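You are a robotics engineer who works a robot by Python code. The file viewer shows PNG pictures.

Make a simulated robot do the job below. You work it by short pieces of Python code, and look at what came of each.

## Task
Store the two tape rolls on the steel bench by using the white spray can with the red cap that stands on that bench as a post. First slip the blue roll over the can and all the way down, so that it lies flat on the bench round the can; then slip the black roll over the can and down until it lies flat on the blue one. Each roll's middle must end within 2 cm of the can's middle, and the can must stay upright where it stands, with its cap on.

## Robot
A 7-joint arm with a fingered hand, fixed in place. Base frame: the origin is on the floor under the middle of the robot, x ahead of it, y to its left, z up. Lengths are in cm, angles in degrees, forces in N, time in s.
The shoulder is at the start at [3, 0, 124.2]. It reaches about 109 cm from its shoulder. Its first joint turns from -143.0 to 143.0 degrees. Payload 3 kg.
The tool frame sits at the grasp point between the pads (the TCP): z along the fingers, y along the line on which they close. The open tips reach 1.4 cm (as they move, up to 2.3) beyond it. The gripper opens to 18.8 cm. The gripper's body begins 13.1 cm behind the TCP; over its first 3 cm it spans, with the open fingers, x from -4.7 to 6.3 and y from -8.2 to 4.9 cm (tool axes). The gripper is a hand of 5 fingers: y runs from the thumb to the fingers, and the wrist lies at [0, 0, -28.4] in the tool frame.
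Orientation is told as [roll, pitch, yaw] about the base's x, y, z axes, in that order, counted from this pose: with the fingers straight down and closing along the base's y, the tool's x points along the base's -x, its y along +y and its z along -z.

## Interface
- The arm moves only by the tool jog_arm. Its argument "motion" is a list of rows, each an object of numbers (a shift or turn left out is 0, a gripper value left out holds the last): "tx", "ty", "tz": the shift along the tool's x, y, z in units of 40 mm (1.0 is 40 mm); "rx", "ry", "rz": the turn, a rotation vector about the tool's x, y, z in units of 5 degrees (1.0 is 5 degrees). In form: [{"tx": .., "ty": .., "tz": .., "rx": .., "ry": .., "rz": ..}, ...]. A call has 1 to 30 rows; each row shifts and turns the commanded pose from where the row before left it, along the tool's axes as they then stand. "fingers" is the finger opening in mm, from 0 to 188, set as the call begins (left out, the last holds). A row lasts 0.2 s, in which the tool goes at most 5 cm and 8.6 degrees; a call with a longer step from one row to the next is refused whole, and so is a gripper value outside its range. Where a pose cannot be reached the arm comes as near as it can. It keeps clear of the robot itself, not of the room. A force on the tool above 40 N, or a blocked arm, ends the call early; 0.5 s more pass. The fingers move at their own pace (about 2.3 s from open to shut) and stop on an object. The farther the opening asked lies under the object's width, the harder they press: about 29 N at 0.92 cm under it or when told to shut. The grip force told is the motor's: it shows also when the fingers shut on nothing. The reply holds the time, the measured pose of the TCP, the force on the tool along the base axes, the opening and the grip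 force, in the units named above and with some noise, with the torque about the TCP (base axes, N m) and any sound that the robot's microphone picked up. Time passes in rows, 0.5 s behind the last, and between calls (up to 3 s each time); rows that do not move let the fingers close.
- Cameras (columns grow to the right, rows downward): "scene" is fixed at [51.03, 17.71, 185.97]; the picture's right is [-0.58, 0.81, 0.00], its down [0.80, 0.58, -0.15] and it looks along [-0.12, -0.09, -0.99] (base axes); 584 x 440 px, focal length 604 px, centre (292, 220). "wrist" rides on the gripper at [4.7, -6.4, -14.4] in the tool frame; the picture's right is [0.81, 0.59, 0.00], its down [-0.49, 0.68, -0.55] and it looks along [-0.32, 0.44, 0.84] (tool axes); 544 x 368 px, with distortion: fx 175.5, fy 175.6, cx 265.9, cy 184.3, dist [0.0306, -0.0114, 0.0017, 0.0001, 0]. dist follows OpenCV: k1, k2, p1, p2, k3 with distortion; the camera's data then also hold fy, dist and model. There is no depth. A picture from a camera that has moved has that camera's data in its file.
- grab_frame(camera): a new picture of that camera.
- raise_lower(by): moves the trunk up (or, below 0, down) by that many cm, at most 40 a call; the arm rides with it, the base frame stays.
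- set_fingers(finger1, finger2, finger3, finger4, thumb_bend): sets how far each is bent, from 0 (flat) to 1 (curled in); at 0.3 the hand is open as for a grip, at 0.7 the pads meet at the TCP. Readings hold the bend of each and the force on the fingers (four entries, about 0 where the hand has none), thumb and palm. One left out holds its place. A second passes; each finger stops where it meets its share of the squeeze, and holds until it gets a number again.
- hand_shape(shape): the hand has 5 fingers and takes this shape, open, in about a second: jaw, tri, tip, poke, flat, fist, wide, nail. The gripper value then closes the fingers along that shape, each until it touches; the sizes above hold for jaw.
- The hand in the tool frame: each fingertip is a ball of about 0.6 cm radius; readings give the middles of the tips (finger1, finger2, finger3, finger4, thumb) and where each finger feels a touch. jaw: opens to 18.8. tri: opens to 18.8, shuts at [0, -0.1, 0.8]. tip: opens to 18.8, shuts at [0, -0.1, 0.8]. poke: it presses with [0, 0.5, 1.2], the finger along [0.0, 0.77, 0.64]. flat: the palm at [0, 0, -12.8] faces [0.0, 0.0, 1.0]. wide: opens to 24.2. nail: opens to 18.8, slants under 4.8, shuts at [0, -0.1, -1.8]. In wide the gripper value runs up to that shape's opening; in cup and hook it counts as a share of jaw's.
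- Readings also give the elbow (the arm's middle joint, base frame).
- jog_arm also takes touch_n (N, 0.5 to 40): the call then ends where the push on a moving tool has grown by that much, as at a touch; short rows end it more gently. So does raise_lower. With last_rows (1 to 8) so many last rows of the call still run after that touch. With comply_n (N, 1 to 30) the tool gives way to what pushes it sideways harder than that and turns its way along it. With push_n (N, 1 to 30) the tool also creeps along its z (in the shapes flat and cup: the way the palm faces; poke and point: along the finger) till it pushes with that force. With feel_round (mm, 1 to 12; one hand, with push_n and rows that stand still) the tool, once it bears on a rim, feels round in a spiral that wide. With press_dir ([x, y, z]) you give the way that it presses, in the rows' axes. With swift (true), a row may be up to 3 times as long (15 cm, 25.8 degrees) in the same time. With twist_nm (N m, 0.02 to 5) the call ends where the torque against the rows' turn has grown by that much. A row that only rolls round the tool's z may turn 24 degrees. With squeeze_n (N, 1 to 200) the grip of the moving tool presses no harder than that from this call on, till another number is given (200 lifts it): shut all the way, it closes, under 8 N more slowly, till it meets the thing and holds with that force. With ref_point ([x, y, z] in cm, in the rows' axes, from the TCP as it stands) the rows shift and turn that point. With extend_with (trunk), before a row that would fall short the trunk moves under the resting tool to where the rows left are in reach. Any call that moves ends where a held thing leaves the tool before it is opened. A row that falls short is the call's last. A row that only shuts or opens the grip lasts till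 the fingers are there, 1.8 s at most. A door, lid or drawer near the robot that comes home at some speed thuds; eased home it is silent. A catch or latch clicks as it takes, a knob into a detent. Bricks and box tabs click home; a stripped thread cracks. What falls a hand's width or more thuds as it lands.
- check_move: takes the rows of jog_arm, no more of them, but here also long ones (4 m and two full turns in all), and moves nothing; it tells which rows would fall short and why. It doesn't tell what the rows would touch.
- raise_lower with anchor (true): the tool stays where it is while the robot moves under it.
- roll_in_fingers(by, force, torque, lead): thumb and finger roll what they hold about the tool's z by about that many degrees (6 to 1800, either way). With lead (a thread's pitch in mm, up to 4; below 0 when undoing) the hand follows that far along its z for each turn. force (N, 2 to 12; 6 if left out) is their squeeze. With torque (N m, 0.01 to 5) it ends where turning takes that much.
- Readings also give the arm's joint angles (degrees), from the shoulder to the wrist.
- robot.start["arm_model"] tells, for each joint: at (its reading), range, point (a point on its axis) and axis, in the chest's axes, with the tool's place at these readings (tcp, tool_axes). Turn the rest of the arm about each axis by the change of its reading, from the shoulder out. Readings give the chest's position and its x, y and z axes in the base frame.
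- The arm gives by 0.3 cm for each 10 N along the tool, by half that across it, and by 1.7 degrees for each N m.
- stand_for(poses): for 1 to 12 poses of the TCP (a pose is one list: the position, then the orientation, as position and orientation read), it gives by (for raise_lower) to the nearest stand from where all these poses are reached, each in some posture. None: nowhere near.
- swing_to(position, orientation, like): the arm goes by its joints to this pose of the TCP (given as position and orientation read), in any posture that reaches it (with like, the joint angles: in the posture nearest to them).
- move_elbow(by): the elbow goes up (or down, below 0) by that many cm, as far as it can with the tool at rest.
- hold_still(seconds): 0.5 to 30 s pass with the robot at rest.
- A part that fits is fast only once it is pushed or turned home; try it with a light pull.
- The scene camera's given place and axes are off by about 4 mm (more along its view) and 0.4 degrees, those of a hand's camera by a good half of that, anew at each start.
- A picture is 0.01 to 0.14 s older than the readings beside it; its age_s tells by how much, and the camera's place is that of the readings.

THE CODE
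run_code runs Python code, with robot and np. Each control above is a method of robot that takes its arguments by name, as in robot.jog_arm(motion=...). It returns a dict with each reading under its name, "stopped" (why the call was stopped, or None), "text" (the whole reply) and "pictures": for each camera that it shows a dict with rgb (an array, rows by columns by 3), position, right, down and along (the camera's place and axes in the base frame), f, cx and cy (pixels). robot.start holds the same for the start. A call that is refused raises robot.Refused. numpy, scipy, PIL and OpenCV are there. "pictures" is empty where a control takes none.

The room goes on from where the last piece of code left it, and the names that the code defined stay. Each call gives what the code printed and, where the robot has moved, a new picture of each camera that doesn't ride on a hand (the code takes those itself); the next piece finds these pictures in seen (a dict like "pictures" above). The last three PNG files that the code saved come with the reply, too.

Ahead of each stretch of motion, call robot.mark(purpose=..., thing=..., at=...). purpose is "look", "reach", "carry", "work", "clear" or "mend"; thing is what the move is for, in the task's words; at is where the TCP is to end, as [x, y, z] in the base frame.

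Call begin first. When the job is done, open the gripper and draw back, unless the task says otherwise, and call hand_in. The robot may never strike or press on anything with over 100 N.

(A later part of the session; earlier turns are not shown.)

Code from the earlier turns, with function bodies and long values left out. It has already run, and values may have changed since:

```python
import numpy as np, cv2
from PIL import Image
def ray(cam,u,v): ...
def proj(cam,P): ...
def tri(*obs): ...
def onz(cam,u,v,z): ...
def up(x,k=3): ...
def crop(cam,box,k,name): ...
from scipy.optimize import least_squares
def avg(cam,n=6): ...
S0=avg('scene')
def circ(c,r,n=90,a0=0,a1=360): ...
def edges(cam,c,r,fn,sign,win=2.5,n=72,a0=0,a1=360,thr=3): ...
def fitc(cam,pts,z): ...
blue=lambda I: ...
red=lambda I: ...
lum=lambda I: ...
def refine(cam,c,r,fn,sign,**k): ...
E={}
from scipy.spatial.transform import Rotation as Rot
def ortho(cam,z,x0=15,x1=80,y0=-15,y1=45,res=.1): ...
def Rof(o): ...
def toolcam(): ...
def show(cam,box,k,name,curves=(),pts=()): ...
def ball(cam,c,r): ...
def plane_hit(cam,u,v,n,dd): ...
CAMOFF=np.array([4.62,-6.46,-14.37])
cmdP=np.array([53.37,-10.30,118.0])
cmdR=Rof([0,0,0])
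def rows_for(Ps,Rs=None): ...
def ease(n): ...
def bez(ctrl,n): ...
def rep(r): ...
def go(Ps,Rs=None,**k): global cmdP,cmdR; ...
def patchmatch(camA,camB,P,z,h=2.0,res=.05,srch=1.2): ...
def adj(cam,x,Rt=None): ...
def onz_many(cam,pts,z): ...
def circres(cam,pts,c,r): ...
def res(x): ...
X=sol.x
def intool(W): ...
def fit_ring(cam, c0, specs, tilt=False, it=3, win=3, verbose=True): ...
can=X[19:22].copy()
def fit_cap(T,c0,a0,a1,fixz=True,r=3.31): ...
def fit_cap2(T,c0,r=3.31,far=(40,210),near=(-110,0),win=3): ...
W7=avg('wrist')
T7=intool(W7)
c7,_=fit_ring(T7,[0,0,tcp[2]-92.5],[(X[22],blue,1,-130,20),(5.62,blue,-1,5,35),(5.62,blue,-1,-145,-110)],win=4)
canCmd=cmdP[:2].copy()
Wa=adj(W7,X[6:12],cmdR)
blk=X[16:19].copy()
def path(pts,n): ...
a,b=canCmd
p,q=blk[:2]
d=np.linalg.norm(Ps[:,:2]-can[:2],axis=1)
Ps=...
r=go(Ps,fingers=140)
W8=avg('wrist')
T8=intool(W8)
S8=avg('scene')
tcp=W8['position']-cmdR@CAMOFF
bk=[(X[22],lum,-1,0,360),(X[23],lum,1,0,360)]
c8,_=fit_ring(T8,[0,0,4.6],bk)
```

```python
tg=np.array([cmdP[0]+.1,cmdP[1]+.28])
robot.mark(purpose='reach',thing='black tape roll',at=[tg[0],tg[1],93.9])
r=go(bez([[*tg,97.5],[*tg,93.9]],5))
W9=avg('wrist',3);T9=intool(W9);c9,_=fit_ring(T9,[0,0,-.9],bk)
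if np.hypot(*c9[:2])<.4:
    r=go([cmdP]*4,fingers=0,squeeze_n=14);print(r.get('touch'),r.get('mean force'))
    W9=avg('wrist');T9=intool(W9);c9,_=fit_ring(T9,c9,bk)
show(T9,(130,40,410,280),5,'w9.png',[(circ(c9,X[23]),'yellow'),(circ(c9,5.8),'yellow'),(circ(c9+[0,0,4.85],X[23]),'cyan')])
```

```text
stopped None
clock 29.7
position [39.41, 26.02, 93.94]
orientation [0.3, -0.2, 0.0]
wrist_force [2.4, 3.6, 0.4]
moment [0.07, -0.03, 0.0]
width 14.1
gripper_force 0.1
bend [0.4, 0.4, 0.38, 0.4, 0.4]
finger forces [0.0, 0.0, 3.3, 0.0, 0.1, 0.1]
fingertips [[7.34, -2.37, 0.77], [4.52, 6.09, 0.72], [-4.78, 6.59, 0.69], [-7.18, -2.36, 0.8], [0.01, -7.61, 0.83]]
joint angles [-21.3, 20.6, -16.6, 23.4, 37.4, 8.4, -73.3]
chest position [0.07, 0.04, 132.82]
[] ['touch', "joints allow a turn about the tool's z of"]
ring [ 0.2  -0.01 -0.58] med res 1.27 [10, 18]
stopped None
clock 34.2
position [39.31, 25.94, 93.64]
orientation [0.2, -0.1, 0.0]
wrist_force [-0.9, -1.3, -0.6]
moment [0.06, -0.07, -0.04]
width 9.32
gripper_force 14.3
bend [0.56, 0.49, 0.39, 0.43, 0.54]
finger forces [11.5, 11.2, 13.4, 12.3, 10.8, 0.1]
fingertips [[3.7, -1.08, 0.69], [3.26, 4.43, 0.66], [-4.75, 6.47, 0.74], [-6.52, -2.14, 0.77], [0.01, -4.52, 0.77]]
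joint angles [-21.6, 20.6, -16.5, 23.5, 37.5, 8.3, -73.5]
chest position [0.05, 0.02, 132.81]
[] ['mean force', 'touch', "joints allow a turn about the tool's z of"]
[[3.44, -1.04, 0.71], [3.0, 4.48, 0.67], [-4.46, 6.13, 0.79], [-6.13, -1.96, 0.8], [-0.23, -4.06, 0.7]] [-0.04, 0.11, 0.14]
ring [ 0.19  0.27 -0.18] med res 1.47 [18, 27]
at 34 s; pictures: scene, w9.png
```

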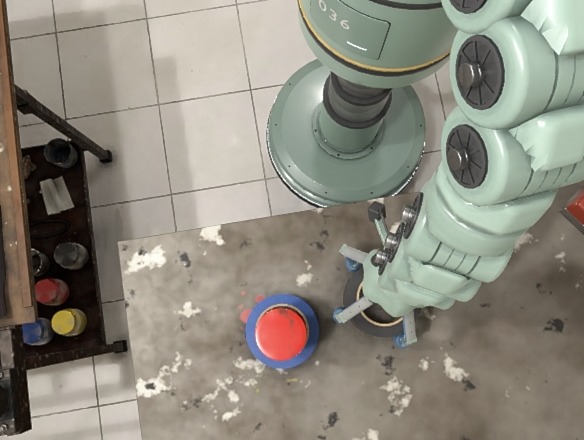

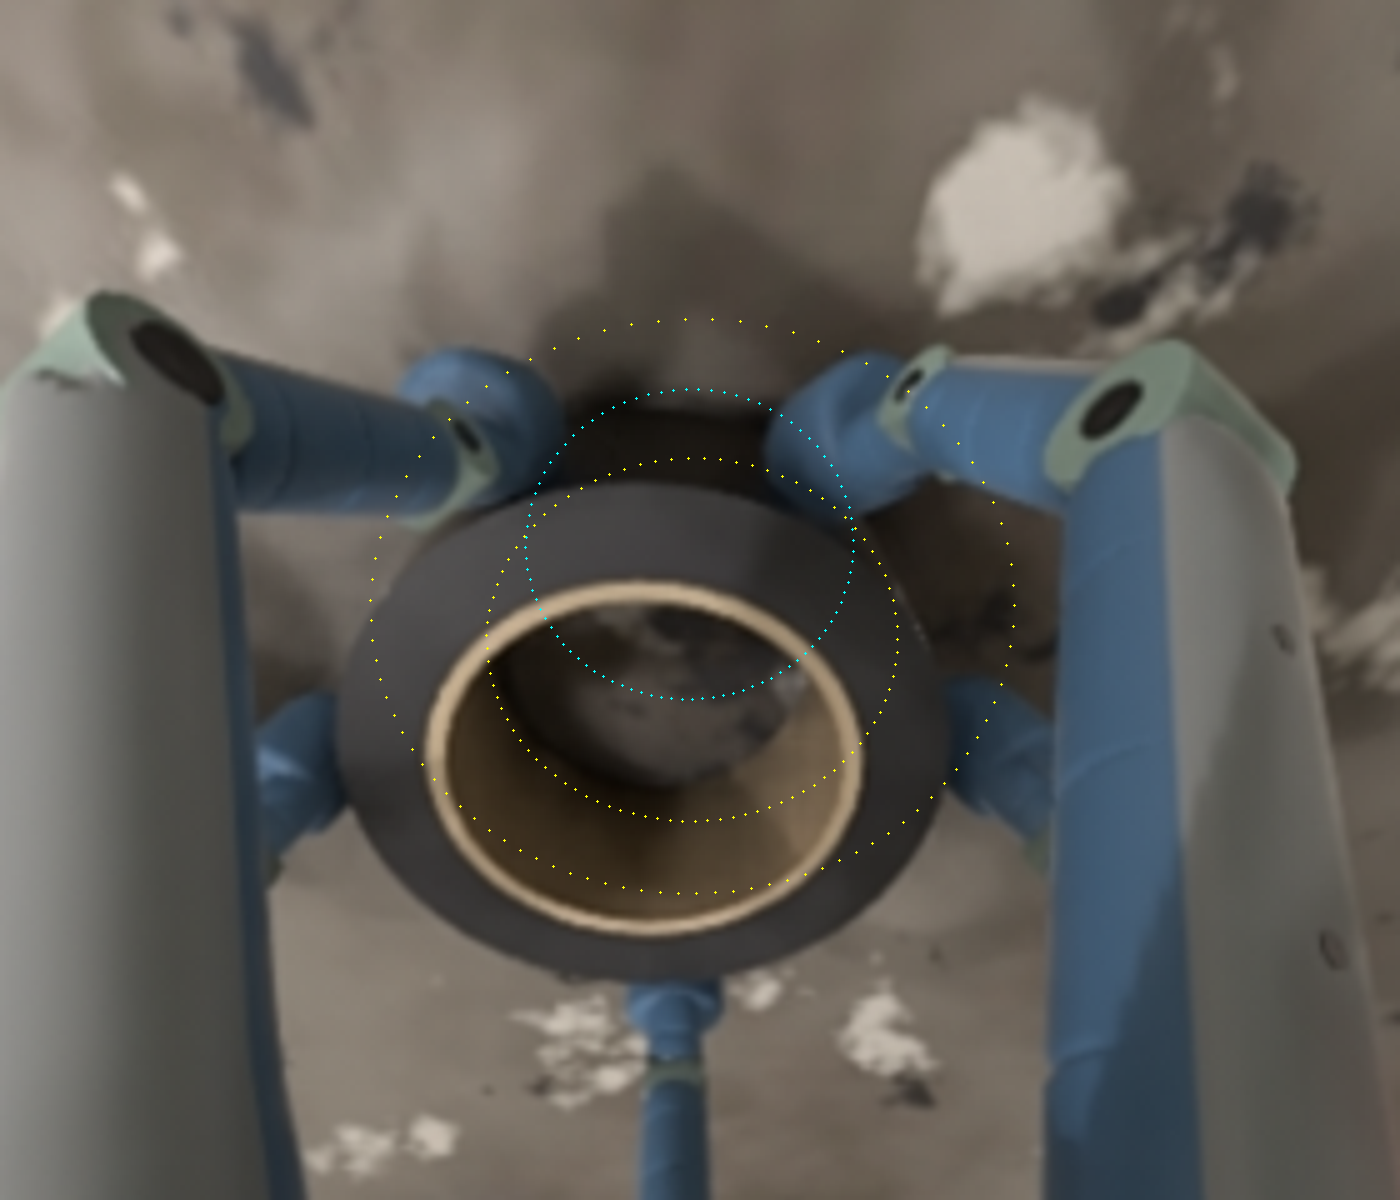

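```python
c10,Es=fit_ring(T9,[-1.6,1.3,-1.1],bk,win=5,it=4)
c10,Es=fit_ring(T9,c10,bk,win=2.5)
def tiltfit(T,Es,c,radii):
    def f(x):
        Rm=Rot.from_rotvec([x[3],x[4],0],degrees=True).as_matrix();t=dict(T)
        t['position']=Rm.T@(T['position']-x[:3])
        for k in('right','down','along'):t[k]=Rm.T@T[k]
        return np.concatenate([circres(t,e,np.zeros(3),rr) for e,rr in zip(Es,radii)])
    so=least_squares(f,np.r_[c,0,0],loss='soft_l1',f_scale=.3);print('tilt fit',so.x.round(2),np.median(abs(so.fun)).round(2));return so.x
tiltfit(T9,Es,c10,[X[22],X[23]])
tcp=W9['position']-cmdR@CAMOFF;print(tcp,tcp+cmdR@c10,cmdP)
show(T9,(130,40,410,280),5,'w9.png',[(circ(c10,X[23]),'yellow'),(circ(c10,5.8),'yellow'),(circ(c10+[0,0,4.85],X[23]),'cyan')])
S9=avg('scene');ims=[show(adj(S,X[:6]),(230,210,450,380),4,None,[(circ(X[16:19],5.8),'yellow'),(circ(can,3.33),'lime')]) for S in(S8,S9)]
Image.fromarray(np.hstack([np.array(i) for i in ims])).save('s9.png')
```

```text
ring [-1.79  1.51 -0.91] med res 0.1 [72, 72]
ring [-1.79  1.51 -0.91] med res 0.1 [72, 72]
tilt fit [-1.79  1.51 -0.92  0.15  0.1 ] 0.09
[39.22 25.79 93.82] [41.01358028 27.30402554 94.72631658] [39.18 25.88 93.9 ]
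at 34 s; pictures: w9.png, s9.png
```

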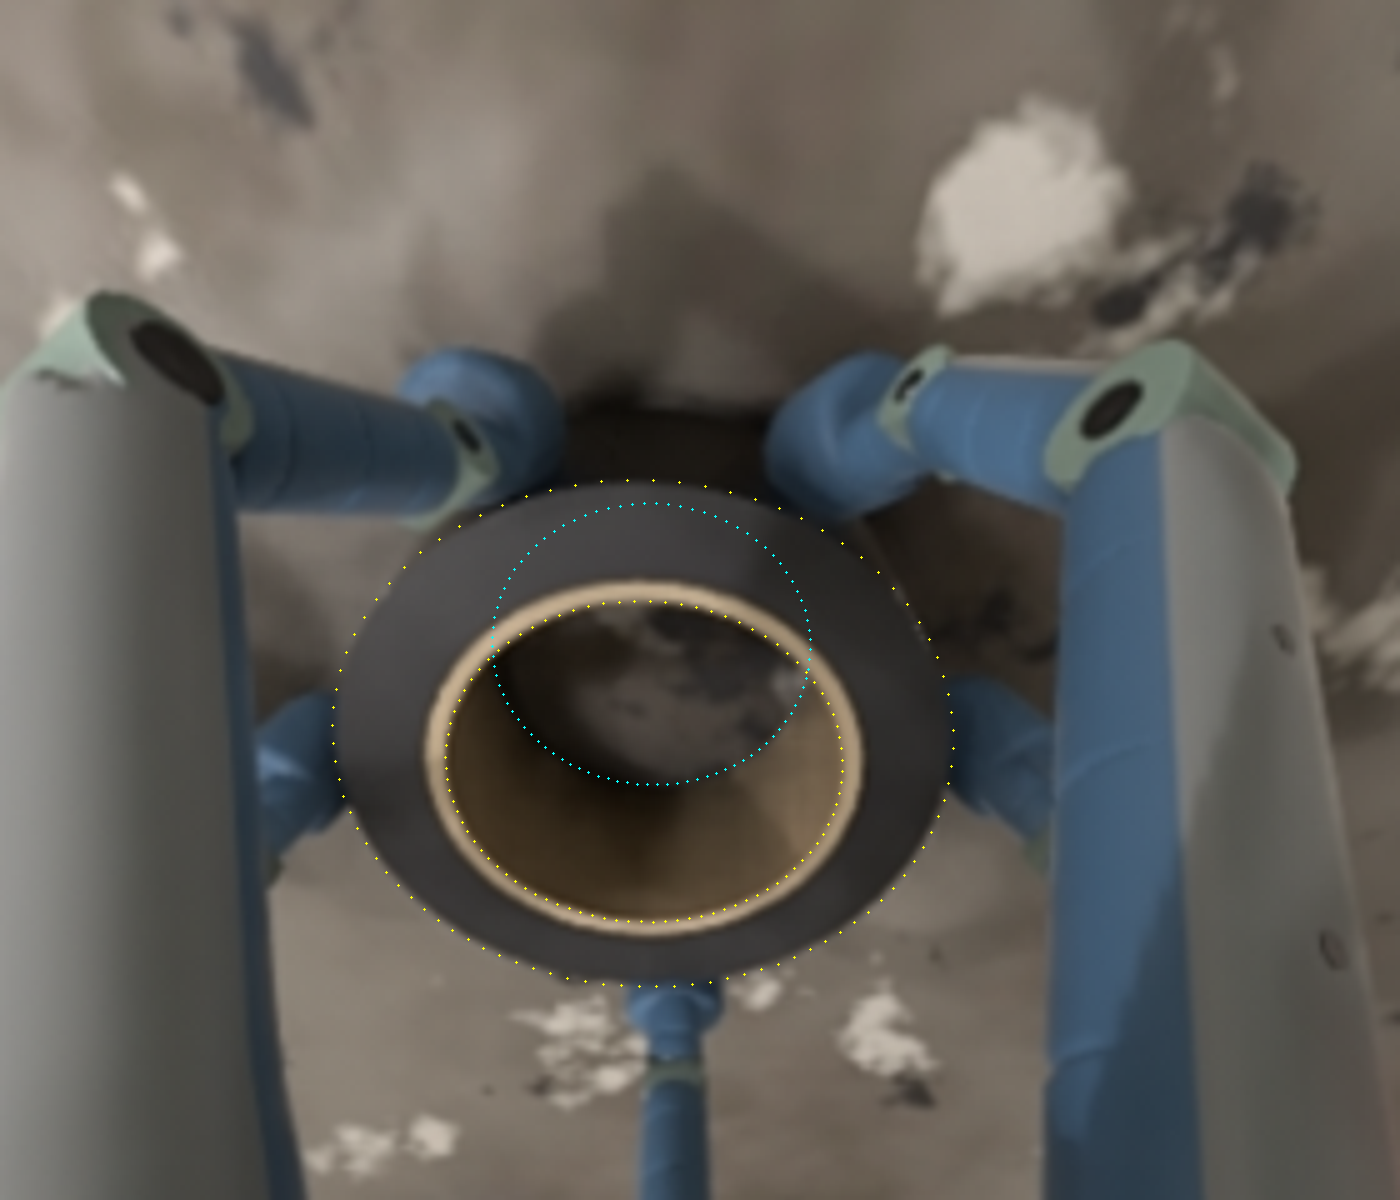

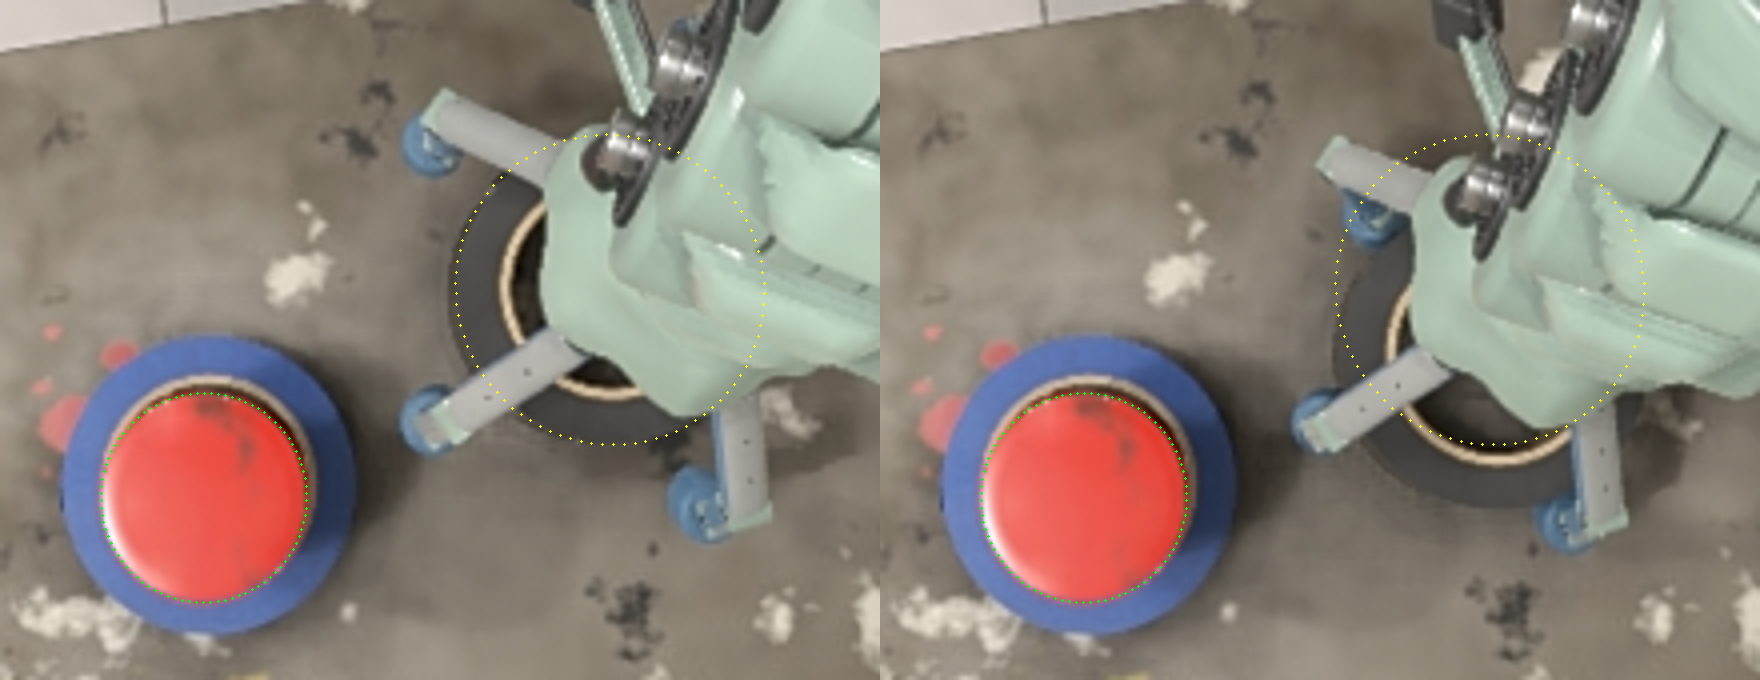

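```python
tg=(cmdP+cmdR@np.r_[c10[:2],0])[:2]+[.03,-.08]
robot.mark(purpose='mend',thing='black tape roll',at=[tg[0],tg[1],93.9])
r=go([cmdP.copy()]*3+list(bez([[*tg,93.9]],4)),fingers=148)
W10=avg('wrist');T10=intool(W10);c11,Es=fit_ring(T10,[0,0,-.9],bk,win=4)
show(T10,(130,40,410,280),5,'w10.png',[(circ(c11,X[23]),'yellow'),(circ(c11,5.8),'yellow')])
```

```text
stopped None
clock 38.8
position [41.05, 27.29, 93.93]
orientation [-0.2, 0.0, 0.0]
wrist_force [-1.0, -0.4, 0.4]
moment [0.0, -0.01, 0.04]
width 14.99
gripper_force 0.2
bend [0.39, 0.38, 0.39, 0.38, 0.38]
finger forces [0.0, 0.0, 0.0, 0.0, 0.1, 0.0]
fingertips [[7.64, -2.47, 0.75], [4.76, 6.44, 0.78], [-4.76, 6.51, 0.74], [-7.69, -2.51, 0.83], [0.0, -7.91, 0.7]]
joint angles [-16.4, 21.4, -19.9, 20.9, 32.7, 10.3, -65.6]
chest position [0.05, 0.03, 132.81]
[] ["joints allow a turn about the tool's z of"]
ring [-0.04  0.12 -0.87] med res 0.1 [72, 72]
at 39 s; pictures: scene, w10.png
```

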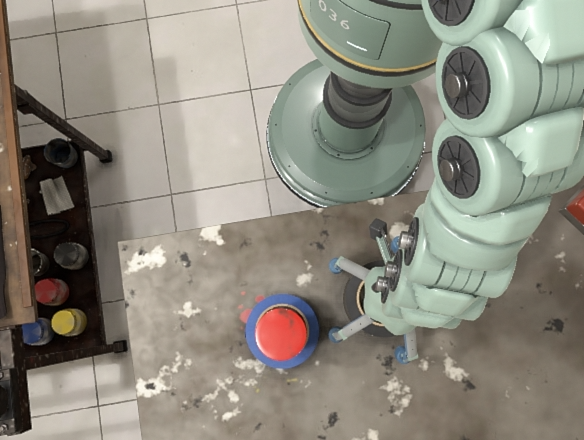

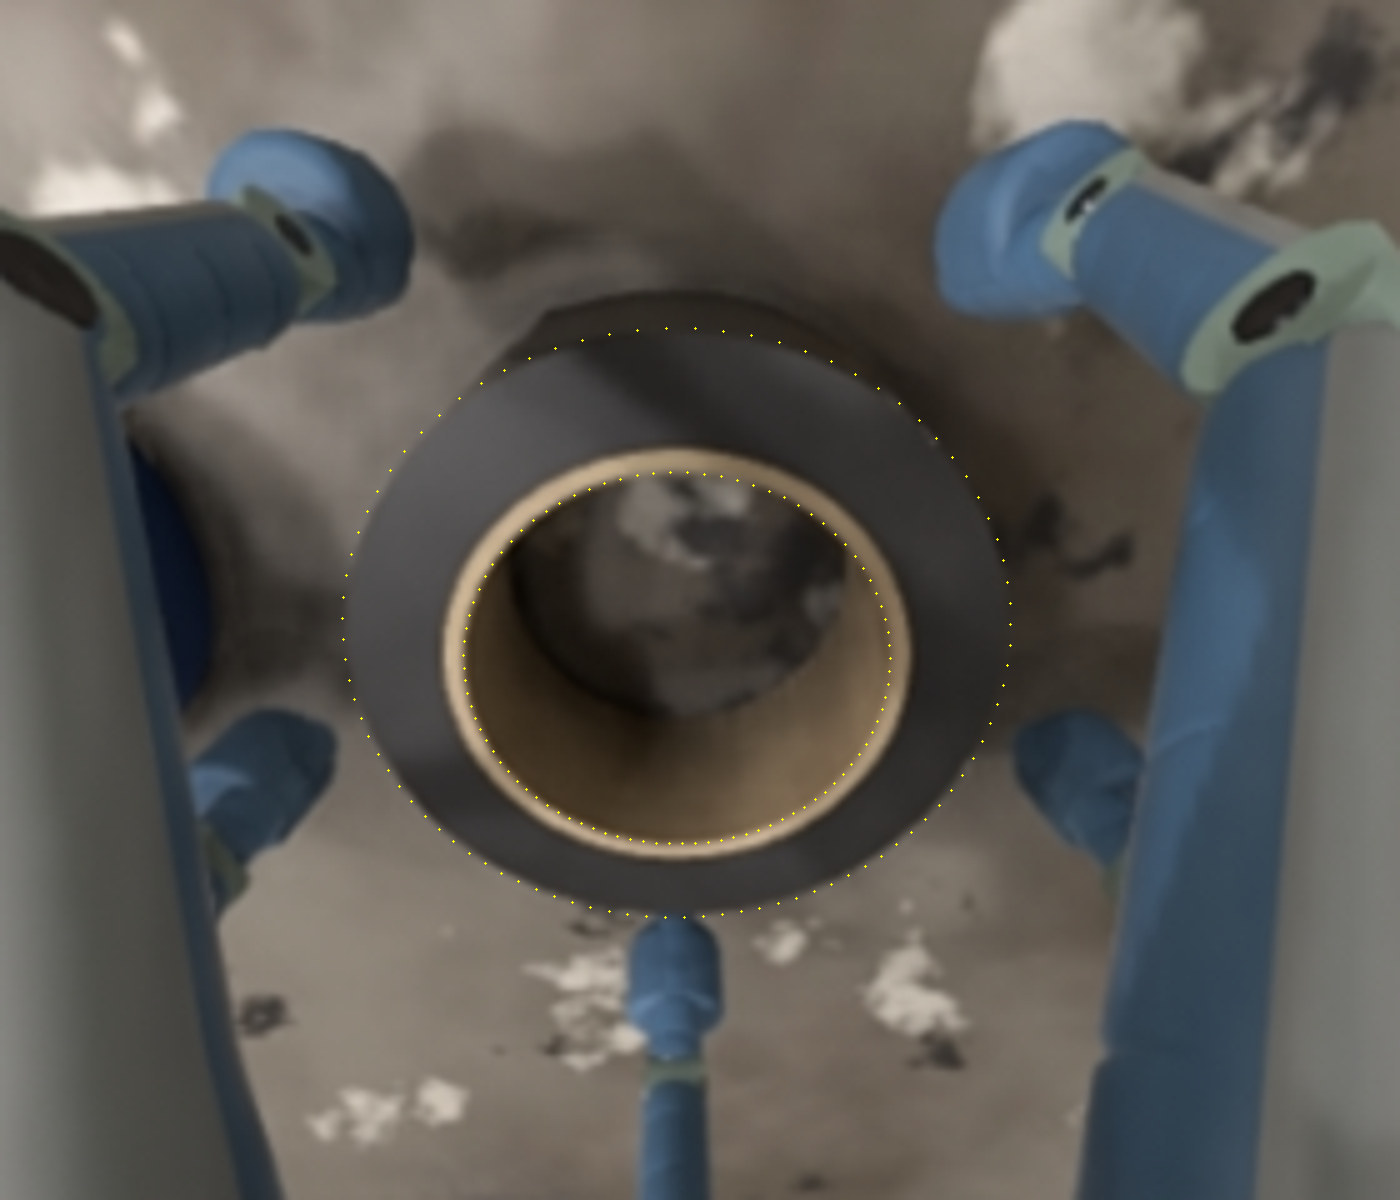

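```python
robot.mark(purpose='reach',thing='black tape roll',at=[cmdP[0],cmdP[1],93.9])
r=go([cmdP.copy()]*4,fingers=0,squeeze_n=14);print(r.get('touch'),r.get('mean force'))
W11=avg('wrist');T11=intool(W11);c12,Es=fit_ring(T11,c11,bk);tiltfit(T11,Es,c12,[X[22],X[23]])
S11=avg('scene');Sa=adj(S11,X[:6]);print(refine(Sa,can,3.33,red,-1)[:3],fitc(adj(S0,X[:6]),E['Scap'][3],can[2]))
show(T11,(130,40,410,280),4,'w11.png',[(circ(c12,X[23]),'yellow'),(circ(c12,5.8),'yellow')])
```

```text
stopped None
clock 41.8
position [41.05, 27.34, 93.94]
orientation [0.0, 0.0, 0.0]
wrist_force [0.1, 1.3, -0.3]
moment [0.02, 0.02, 0.01]
width 10.68
gripper_force 14.3
bend [0.46, 0.48, 0.48, 0.47, 0.48]
finger forces [12.1, 12.4, 11.8, 12.2, 12.1, 0.0]
fingertips [[5.92, -1.84, 0.79], [3.43, 4.75, 0.8], [-3.39, 4.69, 0.72], [-5.71, -1.8, 0.85], [0.0, -5.97, 0.81]]
joint angles [-16.6, 21.4, -19.8, 21.0, 32.9, 10.3, -65.9]
chest position [0.05, 0.02, 132.81]
[] ['mean force', 'touch', "joints allow a turn about the tool's z of"]
[[5.54, -1.73, 0.82], [3.26, 4.38, 0.82], [-3.33, 4.43, 0.82], [-5.34, -1.65, 0.8], [-0.05, -5.73, 0.77]] [-0.09, 0.17, -0.18]
ring [-0.06  0.07 -0.84] med res 0.19 [72, 71]
tilt fit [-0.06  0.07 -0.84  0.06 -0.2 ] 0.15
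(array([53.825, 17.548,  3.357]), np.float64(0.012), 72) (array([53.8028575 , 17.57319176,  3.32311627]), np.float64(0.010247205878180843), 72)
at 42 s; pictures: scene, w11.png
```

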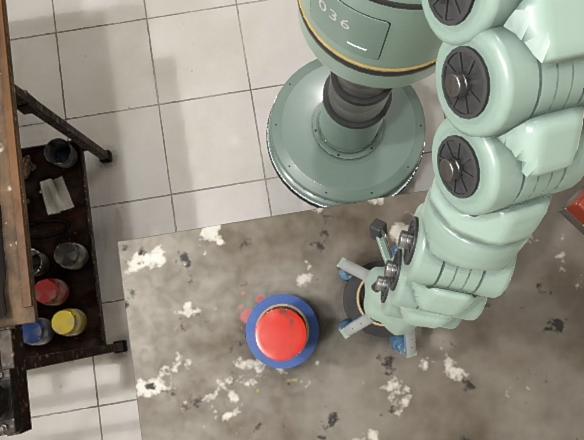

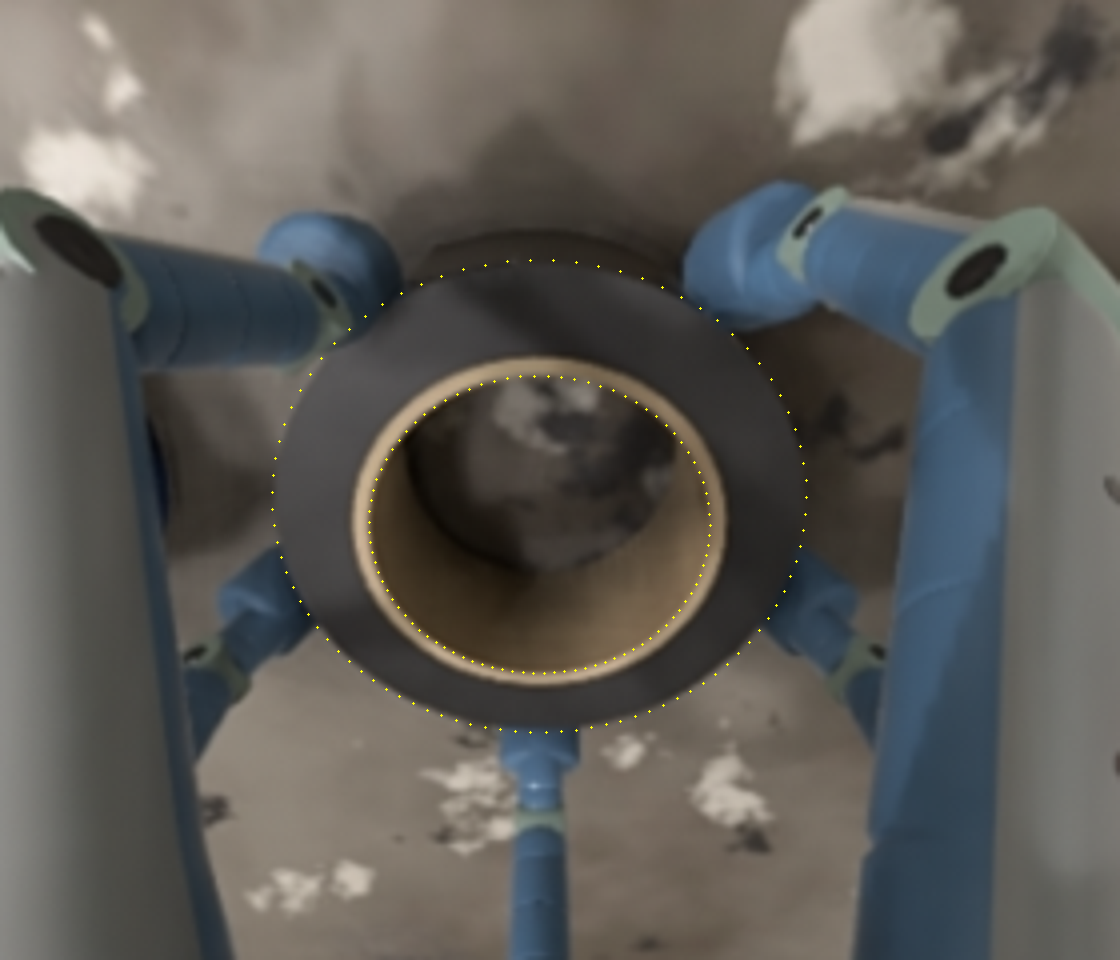

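```python
s0=cmdP[:2].copy();g=canCmd+[-.03,-.02]
Ps=path([[*s0,100],[*s0,108],[*(s0+(g-s0)*.05),114],[*(s0+(g-s0)*.5),115.3],[*g,114.8],[*g,112.3]],16)
d=np.linalg.norm(Ps[:,:2]-can[:2],axis=1);print(np.c_[Ps,d,Ps[:,2]-4-106.6].round(1))
assert all((d>13.5)|(Ps[:,2]-4-106.6>1.5))
ck=robot.check_move(motion=rows_for(list(Ps)+[[*g,96.3]])[0])['text'];print(ck);assert 'every row is in reach' in ck
robot.mark(purpose='carry',thing='black tape roll',at=[g[0],g[1],96.45])
r=go(Ps)
W12=avg('wrist');T12=intool(W12);c13,Es=fit_ring(T12,c12,bk);tiltfit(T12,Es,c13,[X[22],X[23]])
tcp=W12['position']-cmdR@CAMOFF;ct=np.r_[c13[:2],tcp[2]-106.58];print(tcp,ct)
cc=fit_cap(T12,ct,55,200)
show(T12,(170,70,370,250),7,'w12.png',[(circ(c13,X[23]),'yellow'),(circ(ct,3.31),'lime'),(circ(c13+[0,0,4.8],X[23]),'cyan')])
```

```text
[[ 4.100e+01  2.730e+01  9.490e+01  1.610e+01 -1.570e+01]
 [ 4.100e+01  2.730e+01  9.640e+01  1.610e+01 -1.420e+01]
 [ 4.100e+01  2.730e+01  9.840e+01  1.610e+01 -1.220e+01]
 [ 4.100e+01  2.730e+01  1.006e+02  1.610e+01 -1.000e+01]
 [ 4.100e+01  2.730e+01  1.031e+02  1.600e+01 -7.500e+00]
 [ 4.110e+01  2.730e+01  1.059e+02  1.600e+01 -4.700e+00]
 [ 4.120e+01  2.720e+01  1.087e+02  1.580e+01 -1.900e+00]
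 [ 4.160e+01  2.680e+01  1.116e+02  1.530e+01  1.000e+00]
 [ 4.310e+01  2.570e+01  1.138e+02  1.340e+01  3.200e+00]
 [ 4.530e+01  2.410e+01  1.147e+02  1.070e+01  4.100e+00]
 [ 4.750e+01  2.250e+01  1.149e+02  8.000e+00  4.300e+00]
 [ 4.950e+01  2.100e+01  1.150e+02  5.500e+00  4.400e+00]
 [ 5.130e+01  1.960e+01  1.148e+02  3.300e+00  4.200e+00]
 [ 5.270e+01  1.850e+01  1.142e+02  1.400e+00  3.600e+00]
 [ 5.360e+01  1.790e+01  1.133e+02  3.000e-01  2.700e+00]
 [ 5.390e+01  1.770e+01  1.123e+02  1.000e-01  1.700e+00]]
every row is in reach
fingertips at the last pose, as now bent (base frame): [[48.0, 15.9, 95.5], [50.5, 22.5, 95.5], [57.3, 22.5, 95.5], [59.6, 16.0, 95.5], [53.9, 11.8, 95.5]]
stopped None
clock 45.5
position [54.14, 17.73, 112.27]
orientation [0.0, 0.1, 0.0]
wrist_force [0.7, 0.1, -2.1]
moment [-0.02, -0.02, 0.03]
width 10.68
gripper_force 14.1
bend [0.46, 0.48, 0.48, 0.47, 0.47]
finger forces [11.9, 12.1, 12.1, 12.8, 12.7, 0.0]
fingertips [[5.8, -1.86, 0.8], [3.43, 4.75, 0.8], [-3.39, 4.69, 0.72], [-5.69, -1.94, 0.77], [0.0, -5.97, 0.81]]
joint angles [-2.0, 17.4, -14.0, 14.9, 18.4, 22.0, -72.9]
chest position [0.07, 0.03, 132.81]
[] ['touch', "joints allow a turn about the tool's z of"]
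ring [-0.08  0.05 -0.82] med res 0.1 [72, 71]
tilt fit [-0.07  0.06 -0.81  0.11 -0.24] 0.14
[ 54.05  17.72 112.42] [-0.07509718  0.05176336  5.84      ]
cap [ 0.13 -0.    5.84] 40 0.1
at 45 s; pictures: scene, w12.png
```

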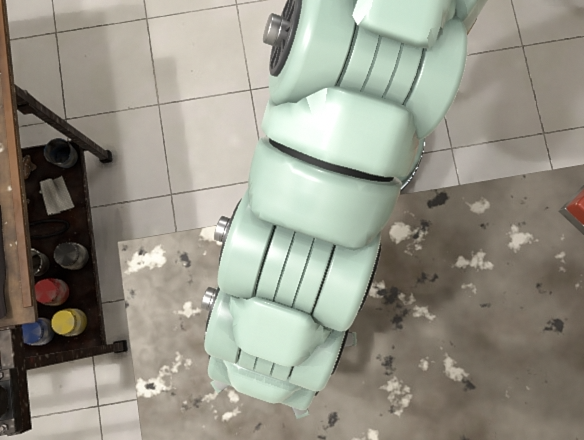

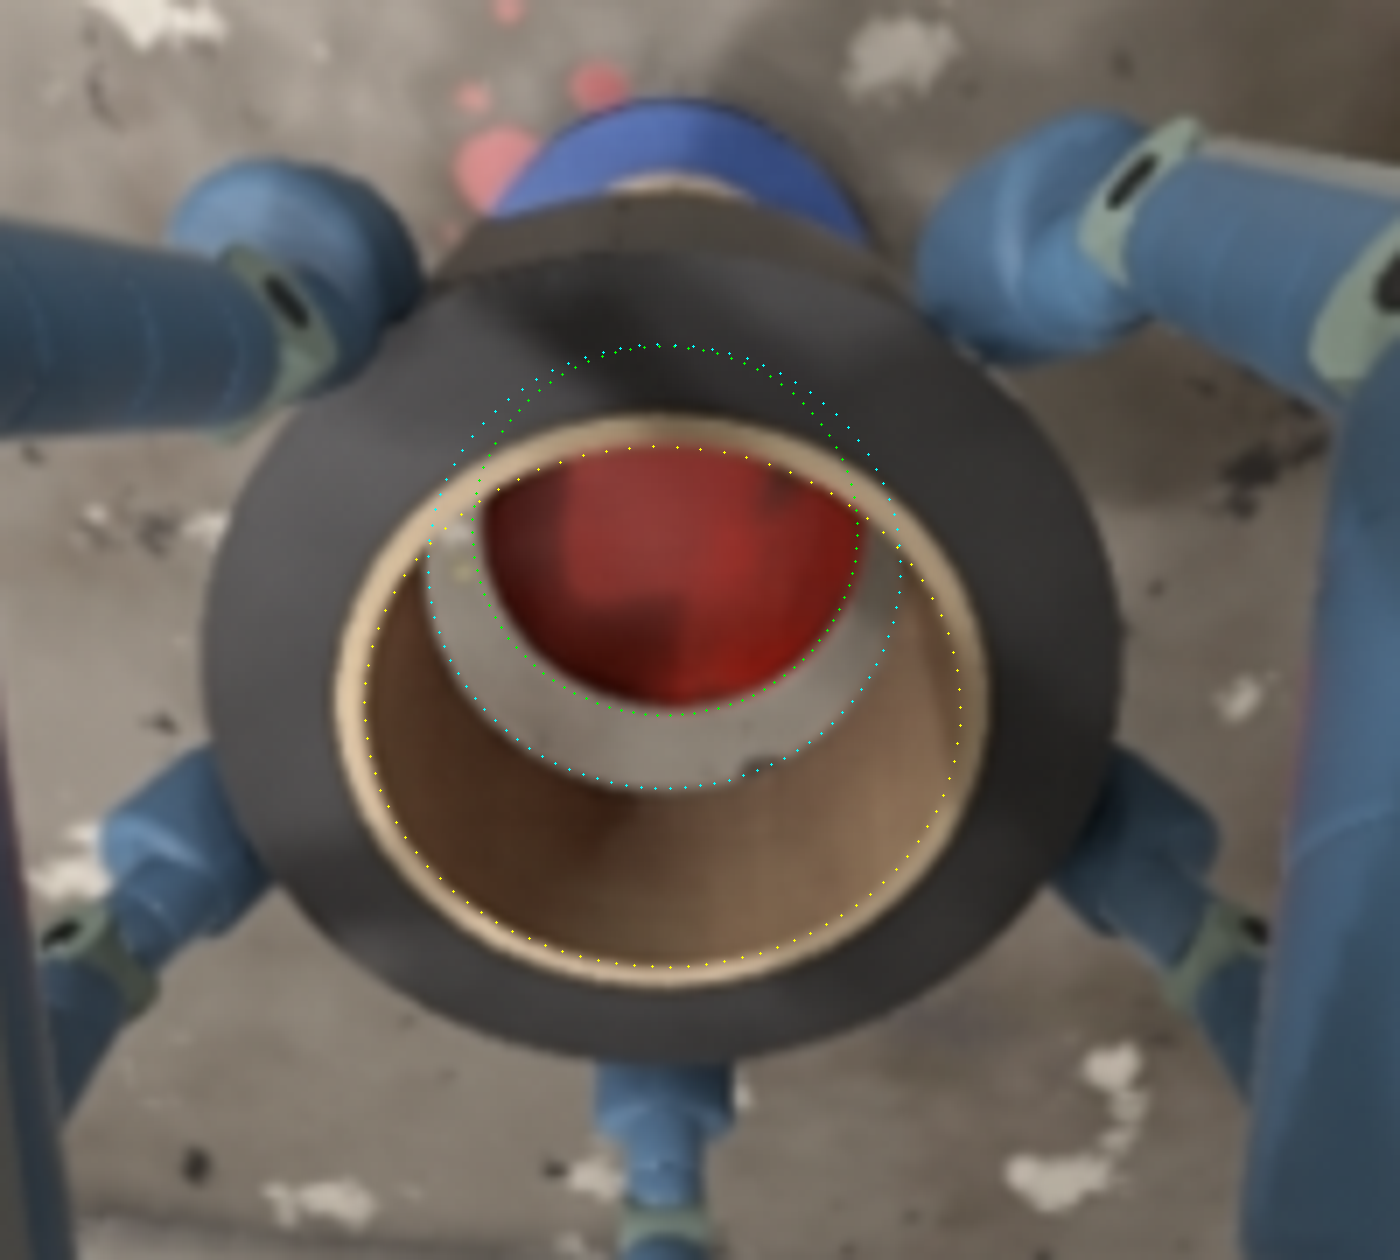

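```python
g=canCmd+[-.05,-.02]
zs=list(np.linspace(111.8,97.2,26))+[96.9,96.65,96.4,96.15]
r=go([[*g,z] for z in zs],touch_n=2.5);print(r['text'])
W13=avg('wrist');T13=intool(W13)
tcp=W13['position']-cmdR@CAMOFF;print(tcp)
c14,Es=fit_ring(T13,c13,[(X[22],lum,-1,-125,15),(X[23],lum,1,-125,15)])
show(T13,(80,60,460,368),4,'w13.png',[(circ(c13,X[23]),'yellow'),(circ([*c13[:2],tcp[2]-106.58],3.3),'lime')])
```

```text
stopped stopped in row 30: the force on the tool changed by as much as was asked; the commanded pose now lies on the row's line, as far along as the tool got
clock 53.0
position [53.9, 17.73, 96.47]
orientation [0.0, 0.0, 0.0]
wrist_force [-0.5, -0.1, -1.9]
moment [0.01, -0.03, -0.01]
width 10.68
gripper_force 14.3
bend [0.46, 0.48, 0.48, 0.47, 0.47]
finger forces [11.6, 11.3, 12.5, 13.1, 13.3, 0.0]
fingertips [[5.9, -1.93, 0.83], [3.43, 4.75, 0.8], [-3.39, 4.69, 0.72], [-5.73, -1.8, 0.75], [0.0, -5.97, 0.81]]
joint angles [3.3, 23.8, -18.3, 14.4, 14.8, 16.2, -68.2]
chest position [-0.0, -0.02, 132.67]
[] ['touch', "joints allow a turn about the tool's z of", 'stopped in row 30']
clock: 53.0
position: [53.9, 17.73, 96.47]
orientation: [0.0, 0.0, 0.0]
wrist_force: [-0.5, -0.1, -1.9]
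moment: [0.01, -0.03, -0.01]
width: 10.68
gripper_force: 14.3
shape: jaw
bend: [0.46, 0.48, 0.48, 0.47, 0.47]
finger forces: [11.6, 11.3, 12.5, 13.1, 13.3, 0.0]
fingertips: [[5.9, -1.93, 0.83], [3.43, 4.75, 0.8], [-3.39, 4.69, 0.72], [-5.73, -1.8, 0.75], [0.0, -5.97, 0.81]]
touch: [[5.47, -1.92, 0.8], [3.25, 4.38, 0.79], [-3.31, 4.38, 0.78], [-5.41, -1.62, 0.77], [-0.04, -5.69, 0.85]]
joint angles: [3.3, 23.8, -18.3, 14.4, 14.8, 16.2, -68.2]
elbow: [41.11, 12.62, 143.08]
joints allow a turn about the tool's z of: [240.0, -120.0]
trunk travel left (down, up): [-35.0, 14.0]
chest position: [-0.0, -0.02, 132.67]
chest axes: [[1.0, 0.0, -0.0001], [0.0, 1.0, 0.0], [0.0001, 0.0, 1.0]]
stopped in row 30: the force on the tool changed by as much as was asked; the commanded pose now lies on the row's line, as far along as the tool got
[53.83 17.54 96.48]
ring [-0.08  0.06 -0.73] med res 0.2 [28, 28]
at 53 s; pictures: scene, w13.png
```

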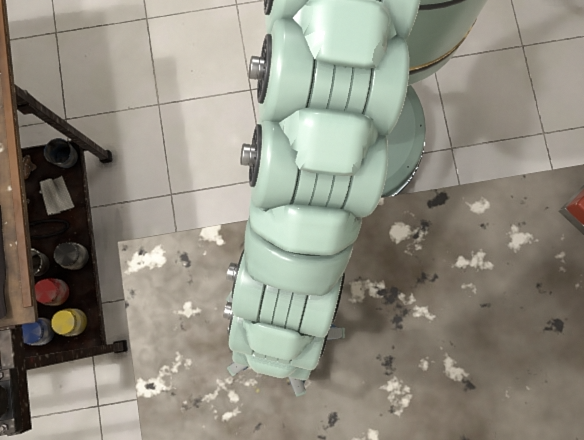

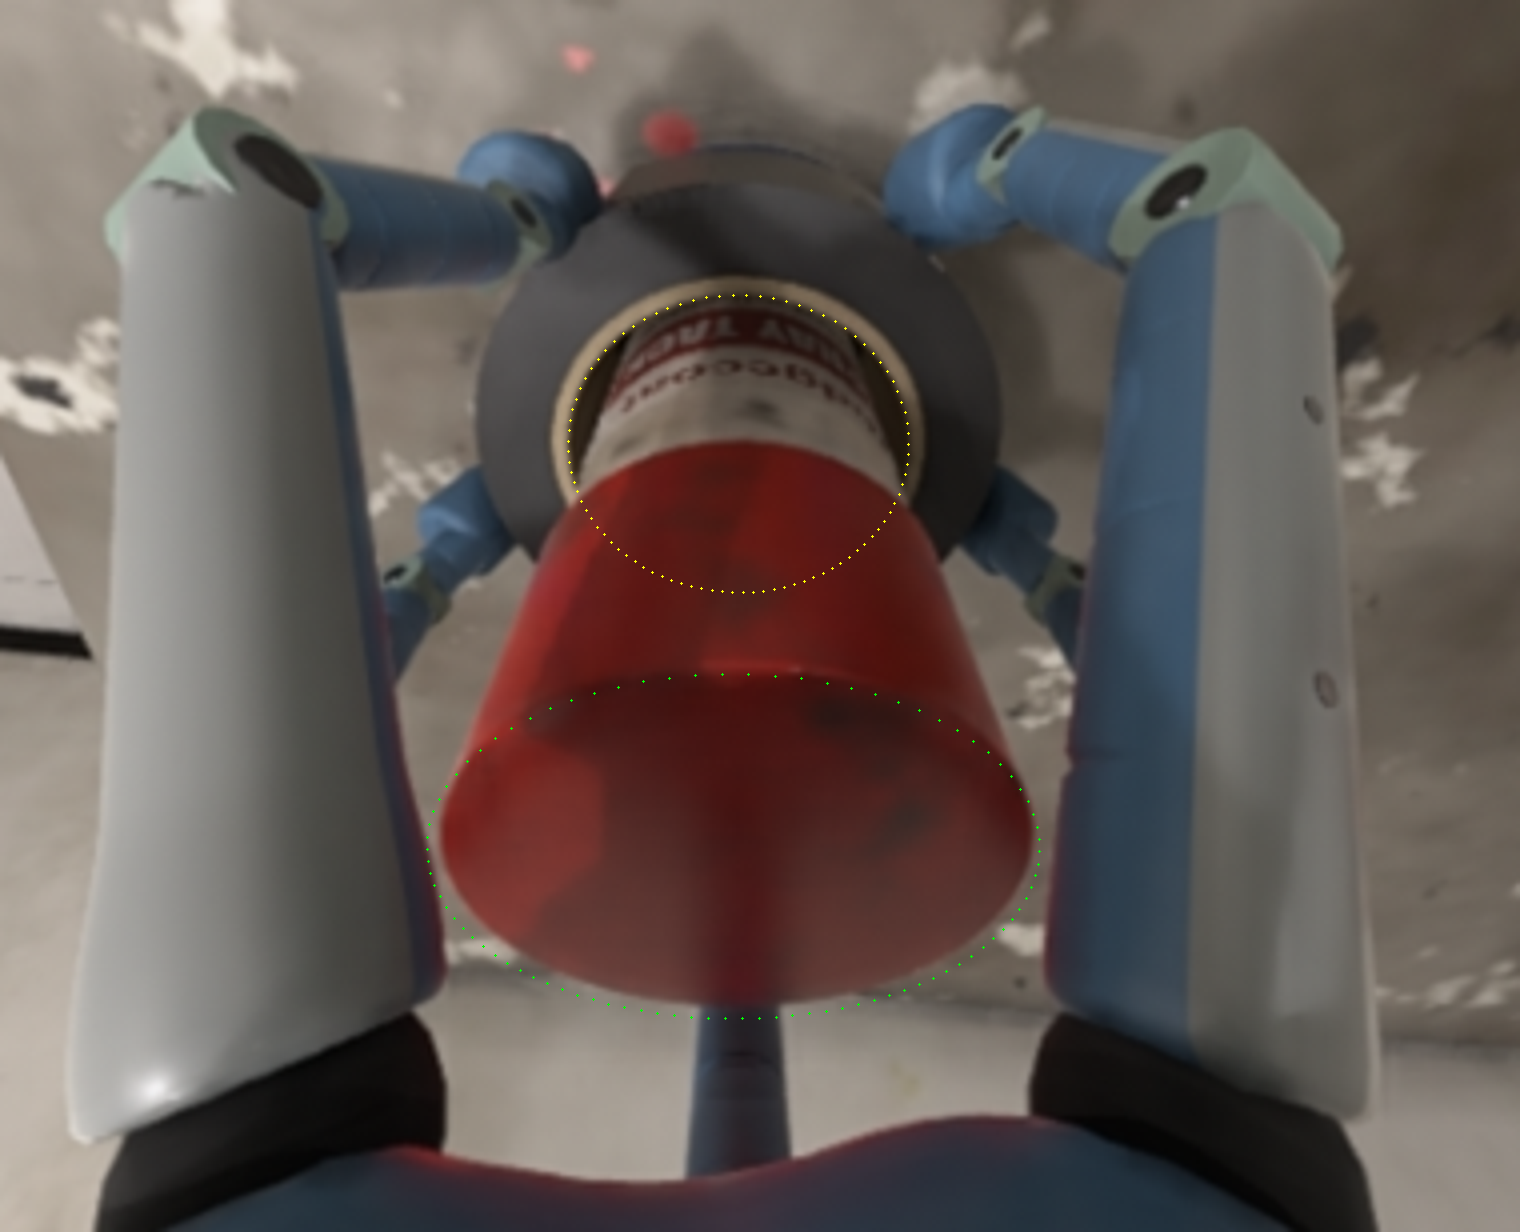

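```python
cmdP=np.array([cmdP[0],cmdP[1],96.42])
robot.mark(purpose='clear',thing='black tape roll',at=[48,2,116])
s0=cmdP[:2].copy();g=np.array([48.,2.])
Ps=path([[*s0,102],[*s0,108],[*(s0+(g-s0)*.03),113.5],[*(s0+(g-s0)*.5),115.5],[*g,116]],14)
d=np.linalg.norm(Ps[:,:2]-can[:2],axis=1)
assert all((d>15)|(d<.8)|(Ps[:,2]-1.4-106.6>1.5))
Ps=[cmdP.copy()]*4+list(Ps)
ck=robot.check_move(motion=rows_for(Ps)[0])['text'];assert 'every row is in reach' in ck,ck
r=go(Ps,fingers=145)
W14=avg('wrist');S14=avg('scene');Sa=adj(S14,X[:6]);Wa=adj(W14,X[6:12],cmdR)
print('cap',refine(Sa,can,3.33,red,-1)[:3])
print('black core',refine(Sa,[53.9,17.7,97.3],4.11,lum,-1,win=1.5)[:3])
ctr=[53.88,17.66]
show(Wa,(230,120,370,270),8,'w14.png',[(circ([*ctr,90],5.63),'cyan'),(circ([*ctr,92.5],5.75),'yellow'),(circ([*ctr,97.3],5.75),'yellow'),(circ(can,3.3),'lime')])
show(Wa,(230,120,370,270),8,'w14b.png')
show(Sa,(220,270,340,390),7,'s14.png')
```

```text
stopped None
clock 58.3
position [47.97, 2.04, 115.94]
orientation [0.1, -0.1, 0.0]
wrist_force [0.7, -0.5, 0.6]
moment [-0.01, -0.02, -0.04]
width 14.19
gripper_force 0.0
bend [0.39, 0.39, 0.39, 0.39, 0.4]
finger forces [0.0, 0.0, 0.1, 0.0, 0.0, 0.0]
fingertips [[7.53, -2.43, 0.79], [4.59, 6.42, 0.84], [-4.65, 6.31, 0.72], [-7.52, -2.44, 0.77], [-0.02, -7.93, 0.77]]
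joint angles [4.5, 10.9, -8.2, 23.4, 17.3, 17.9, -95.9]
chest position [-0.01, -0.02, 132.67]
[] ["joints allow a turn about the tool's z of"]
cap (array([53.812, 17.552,  3.351]), np.float64(0.014), 72)
black core (array([53.743, 17.487,  4.103]), np.float64(0.015), 72)
at 58 s; pictures: scene, w14.png, w14b.png, s14.png
```

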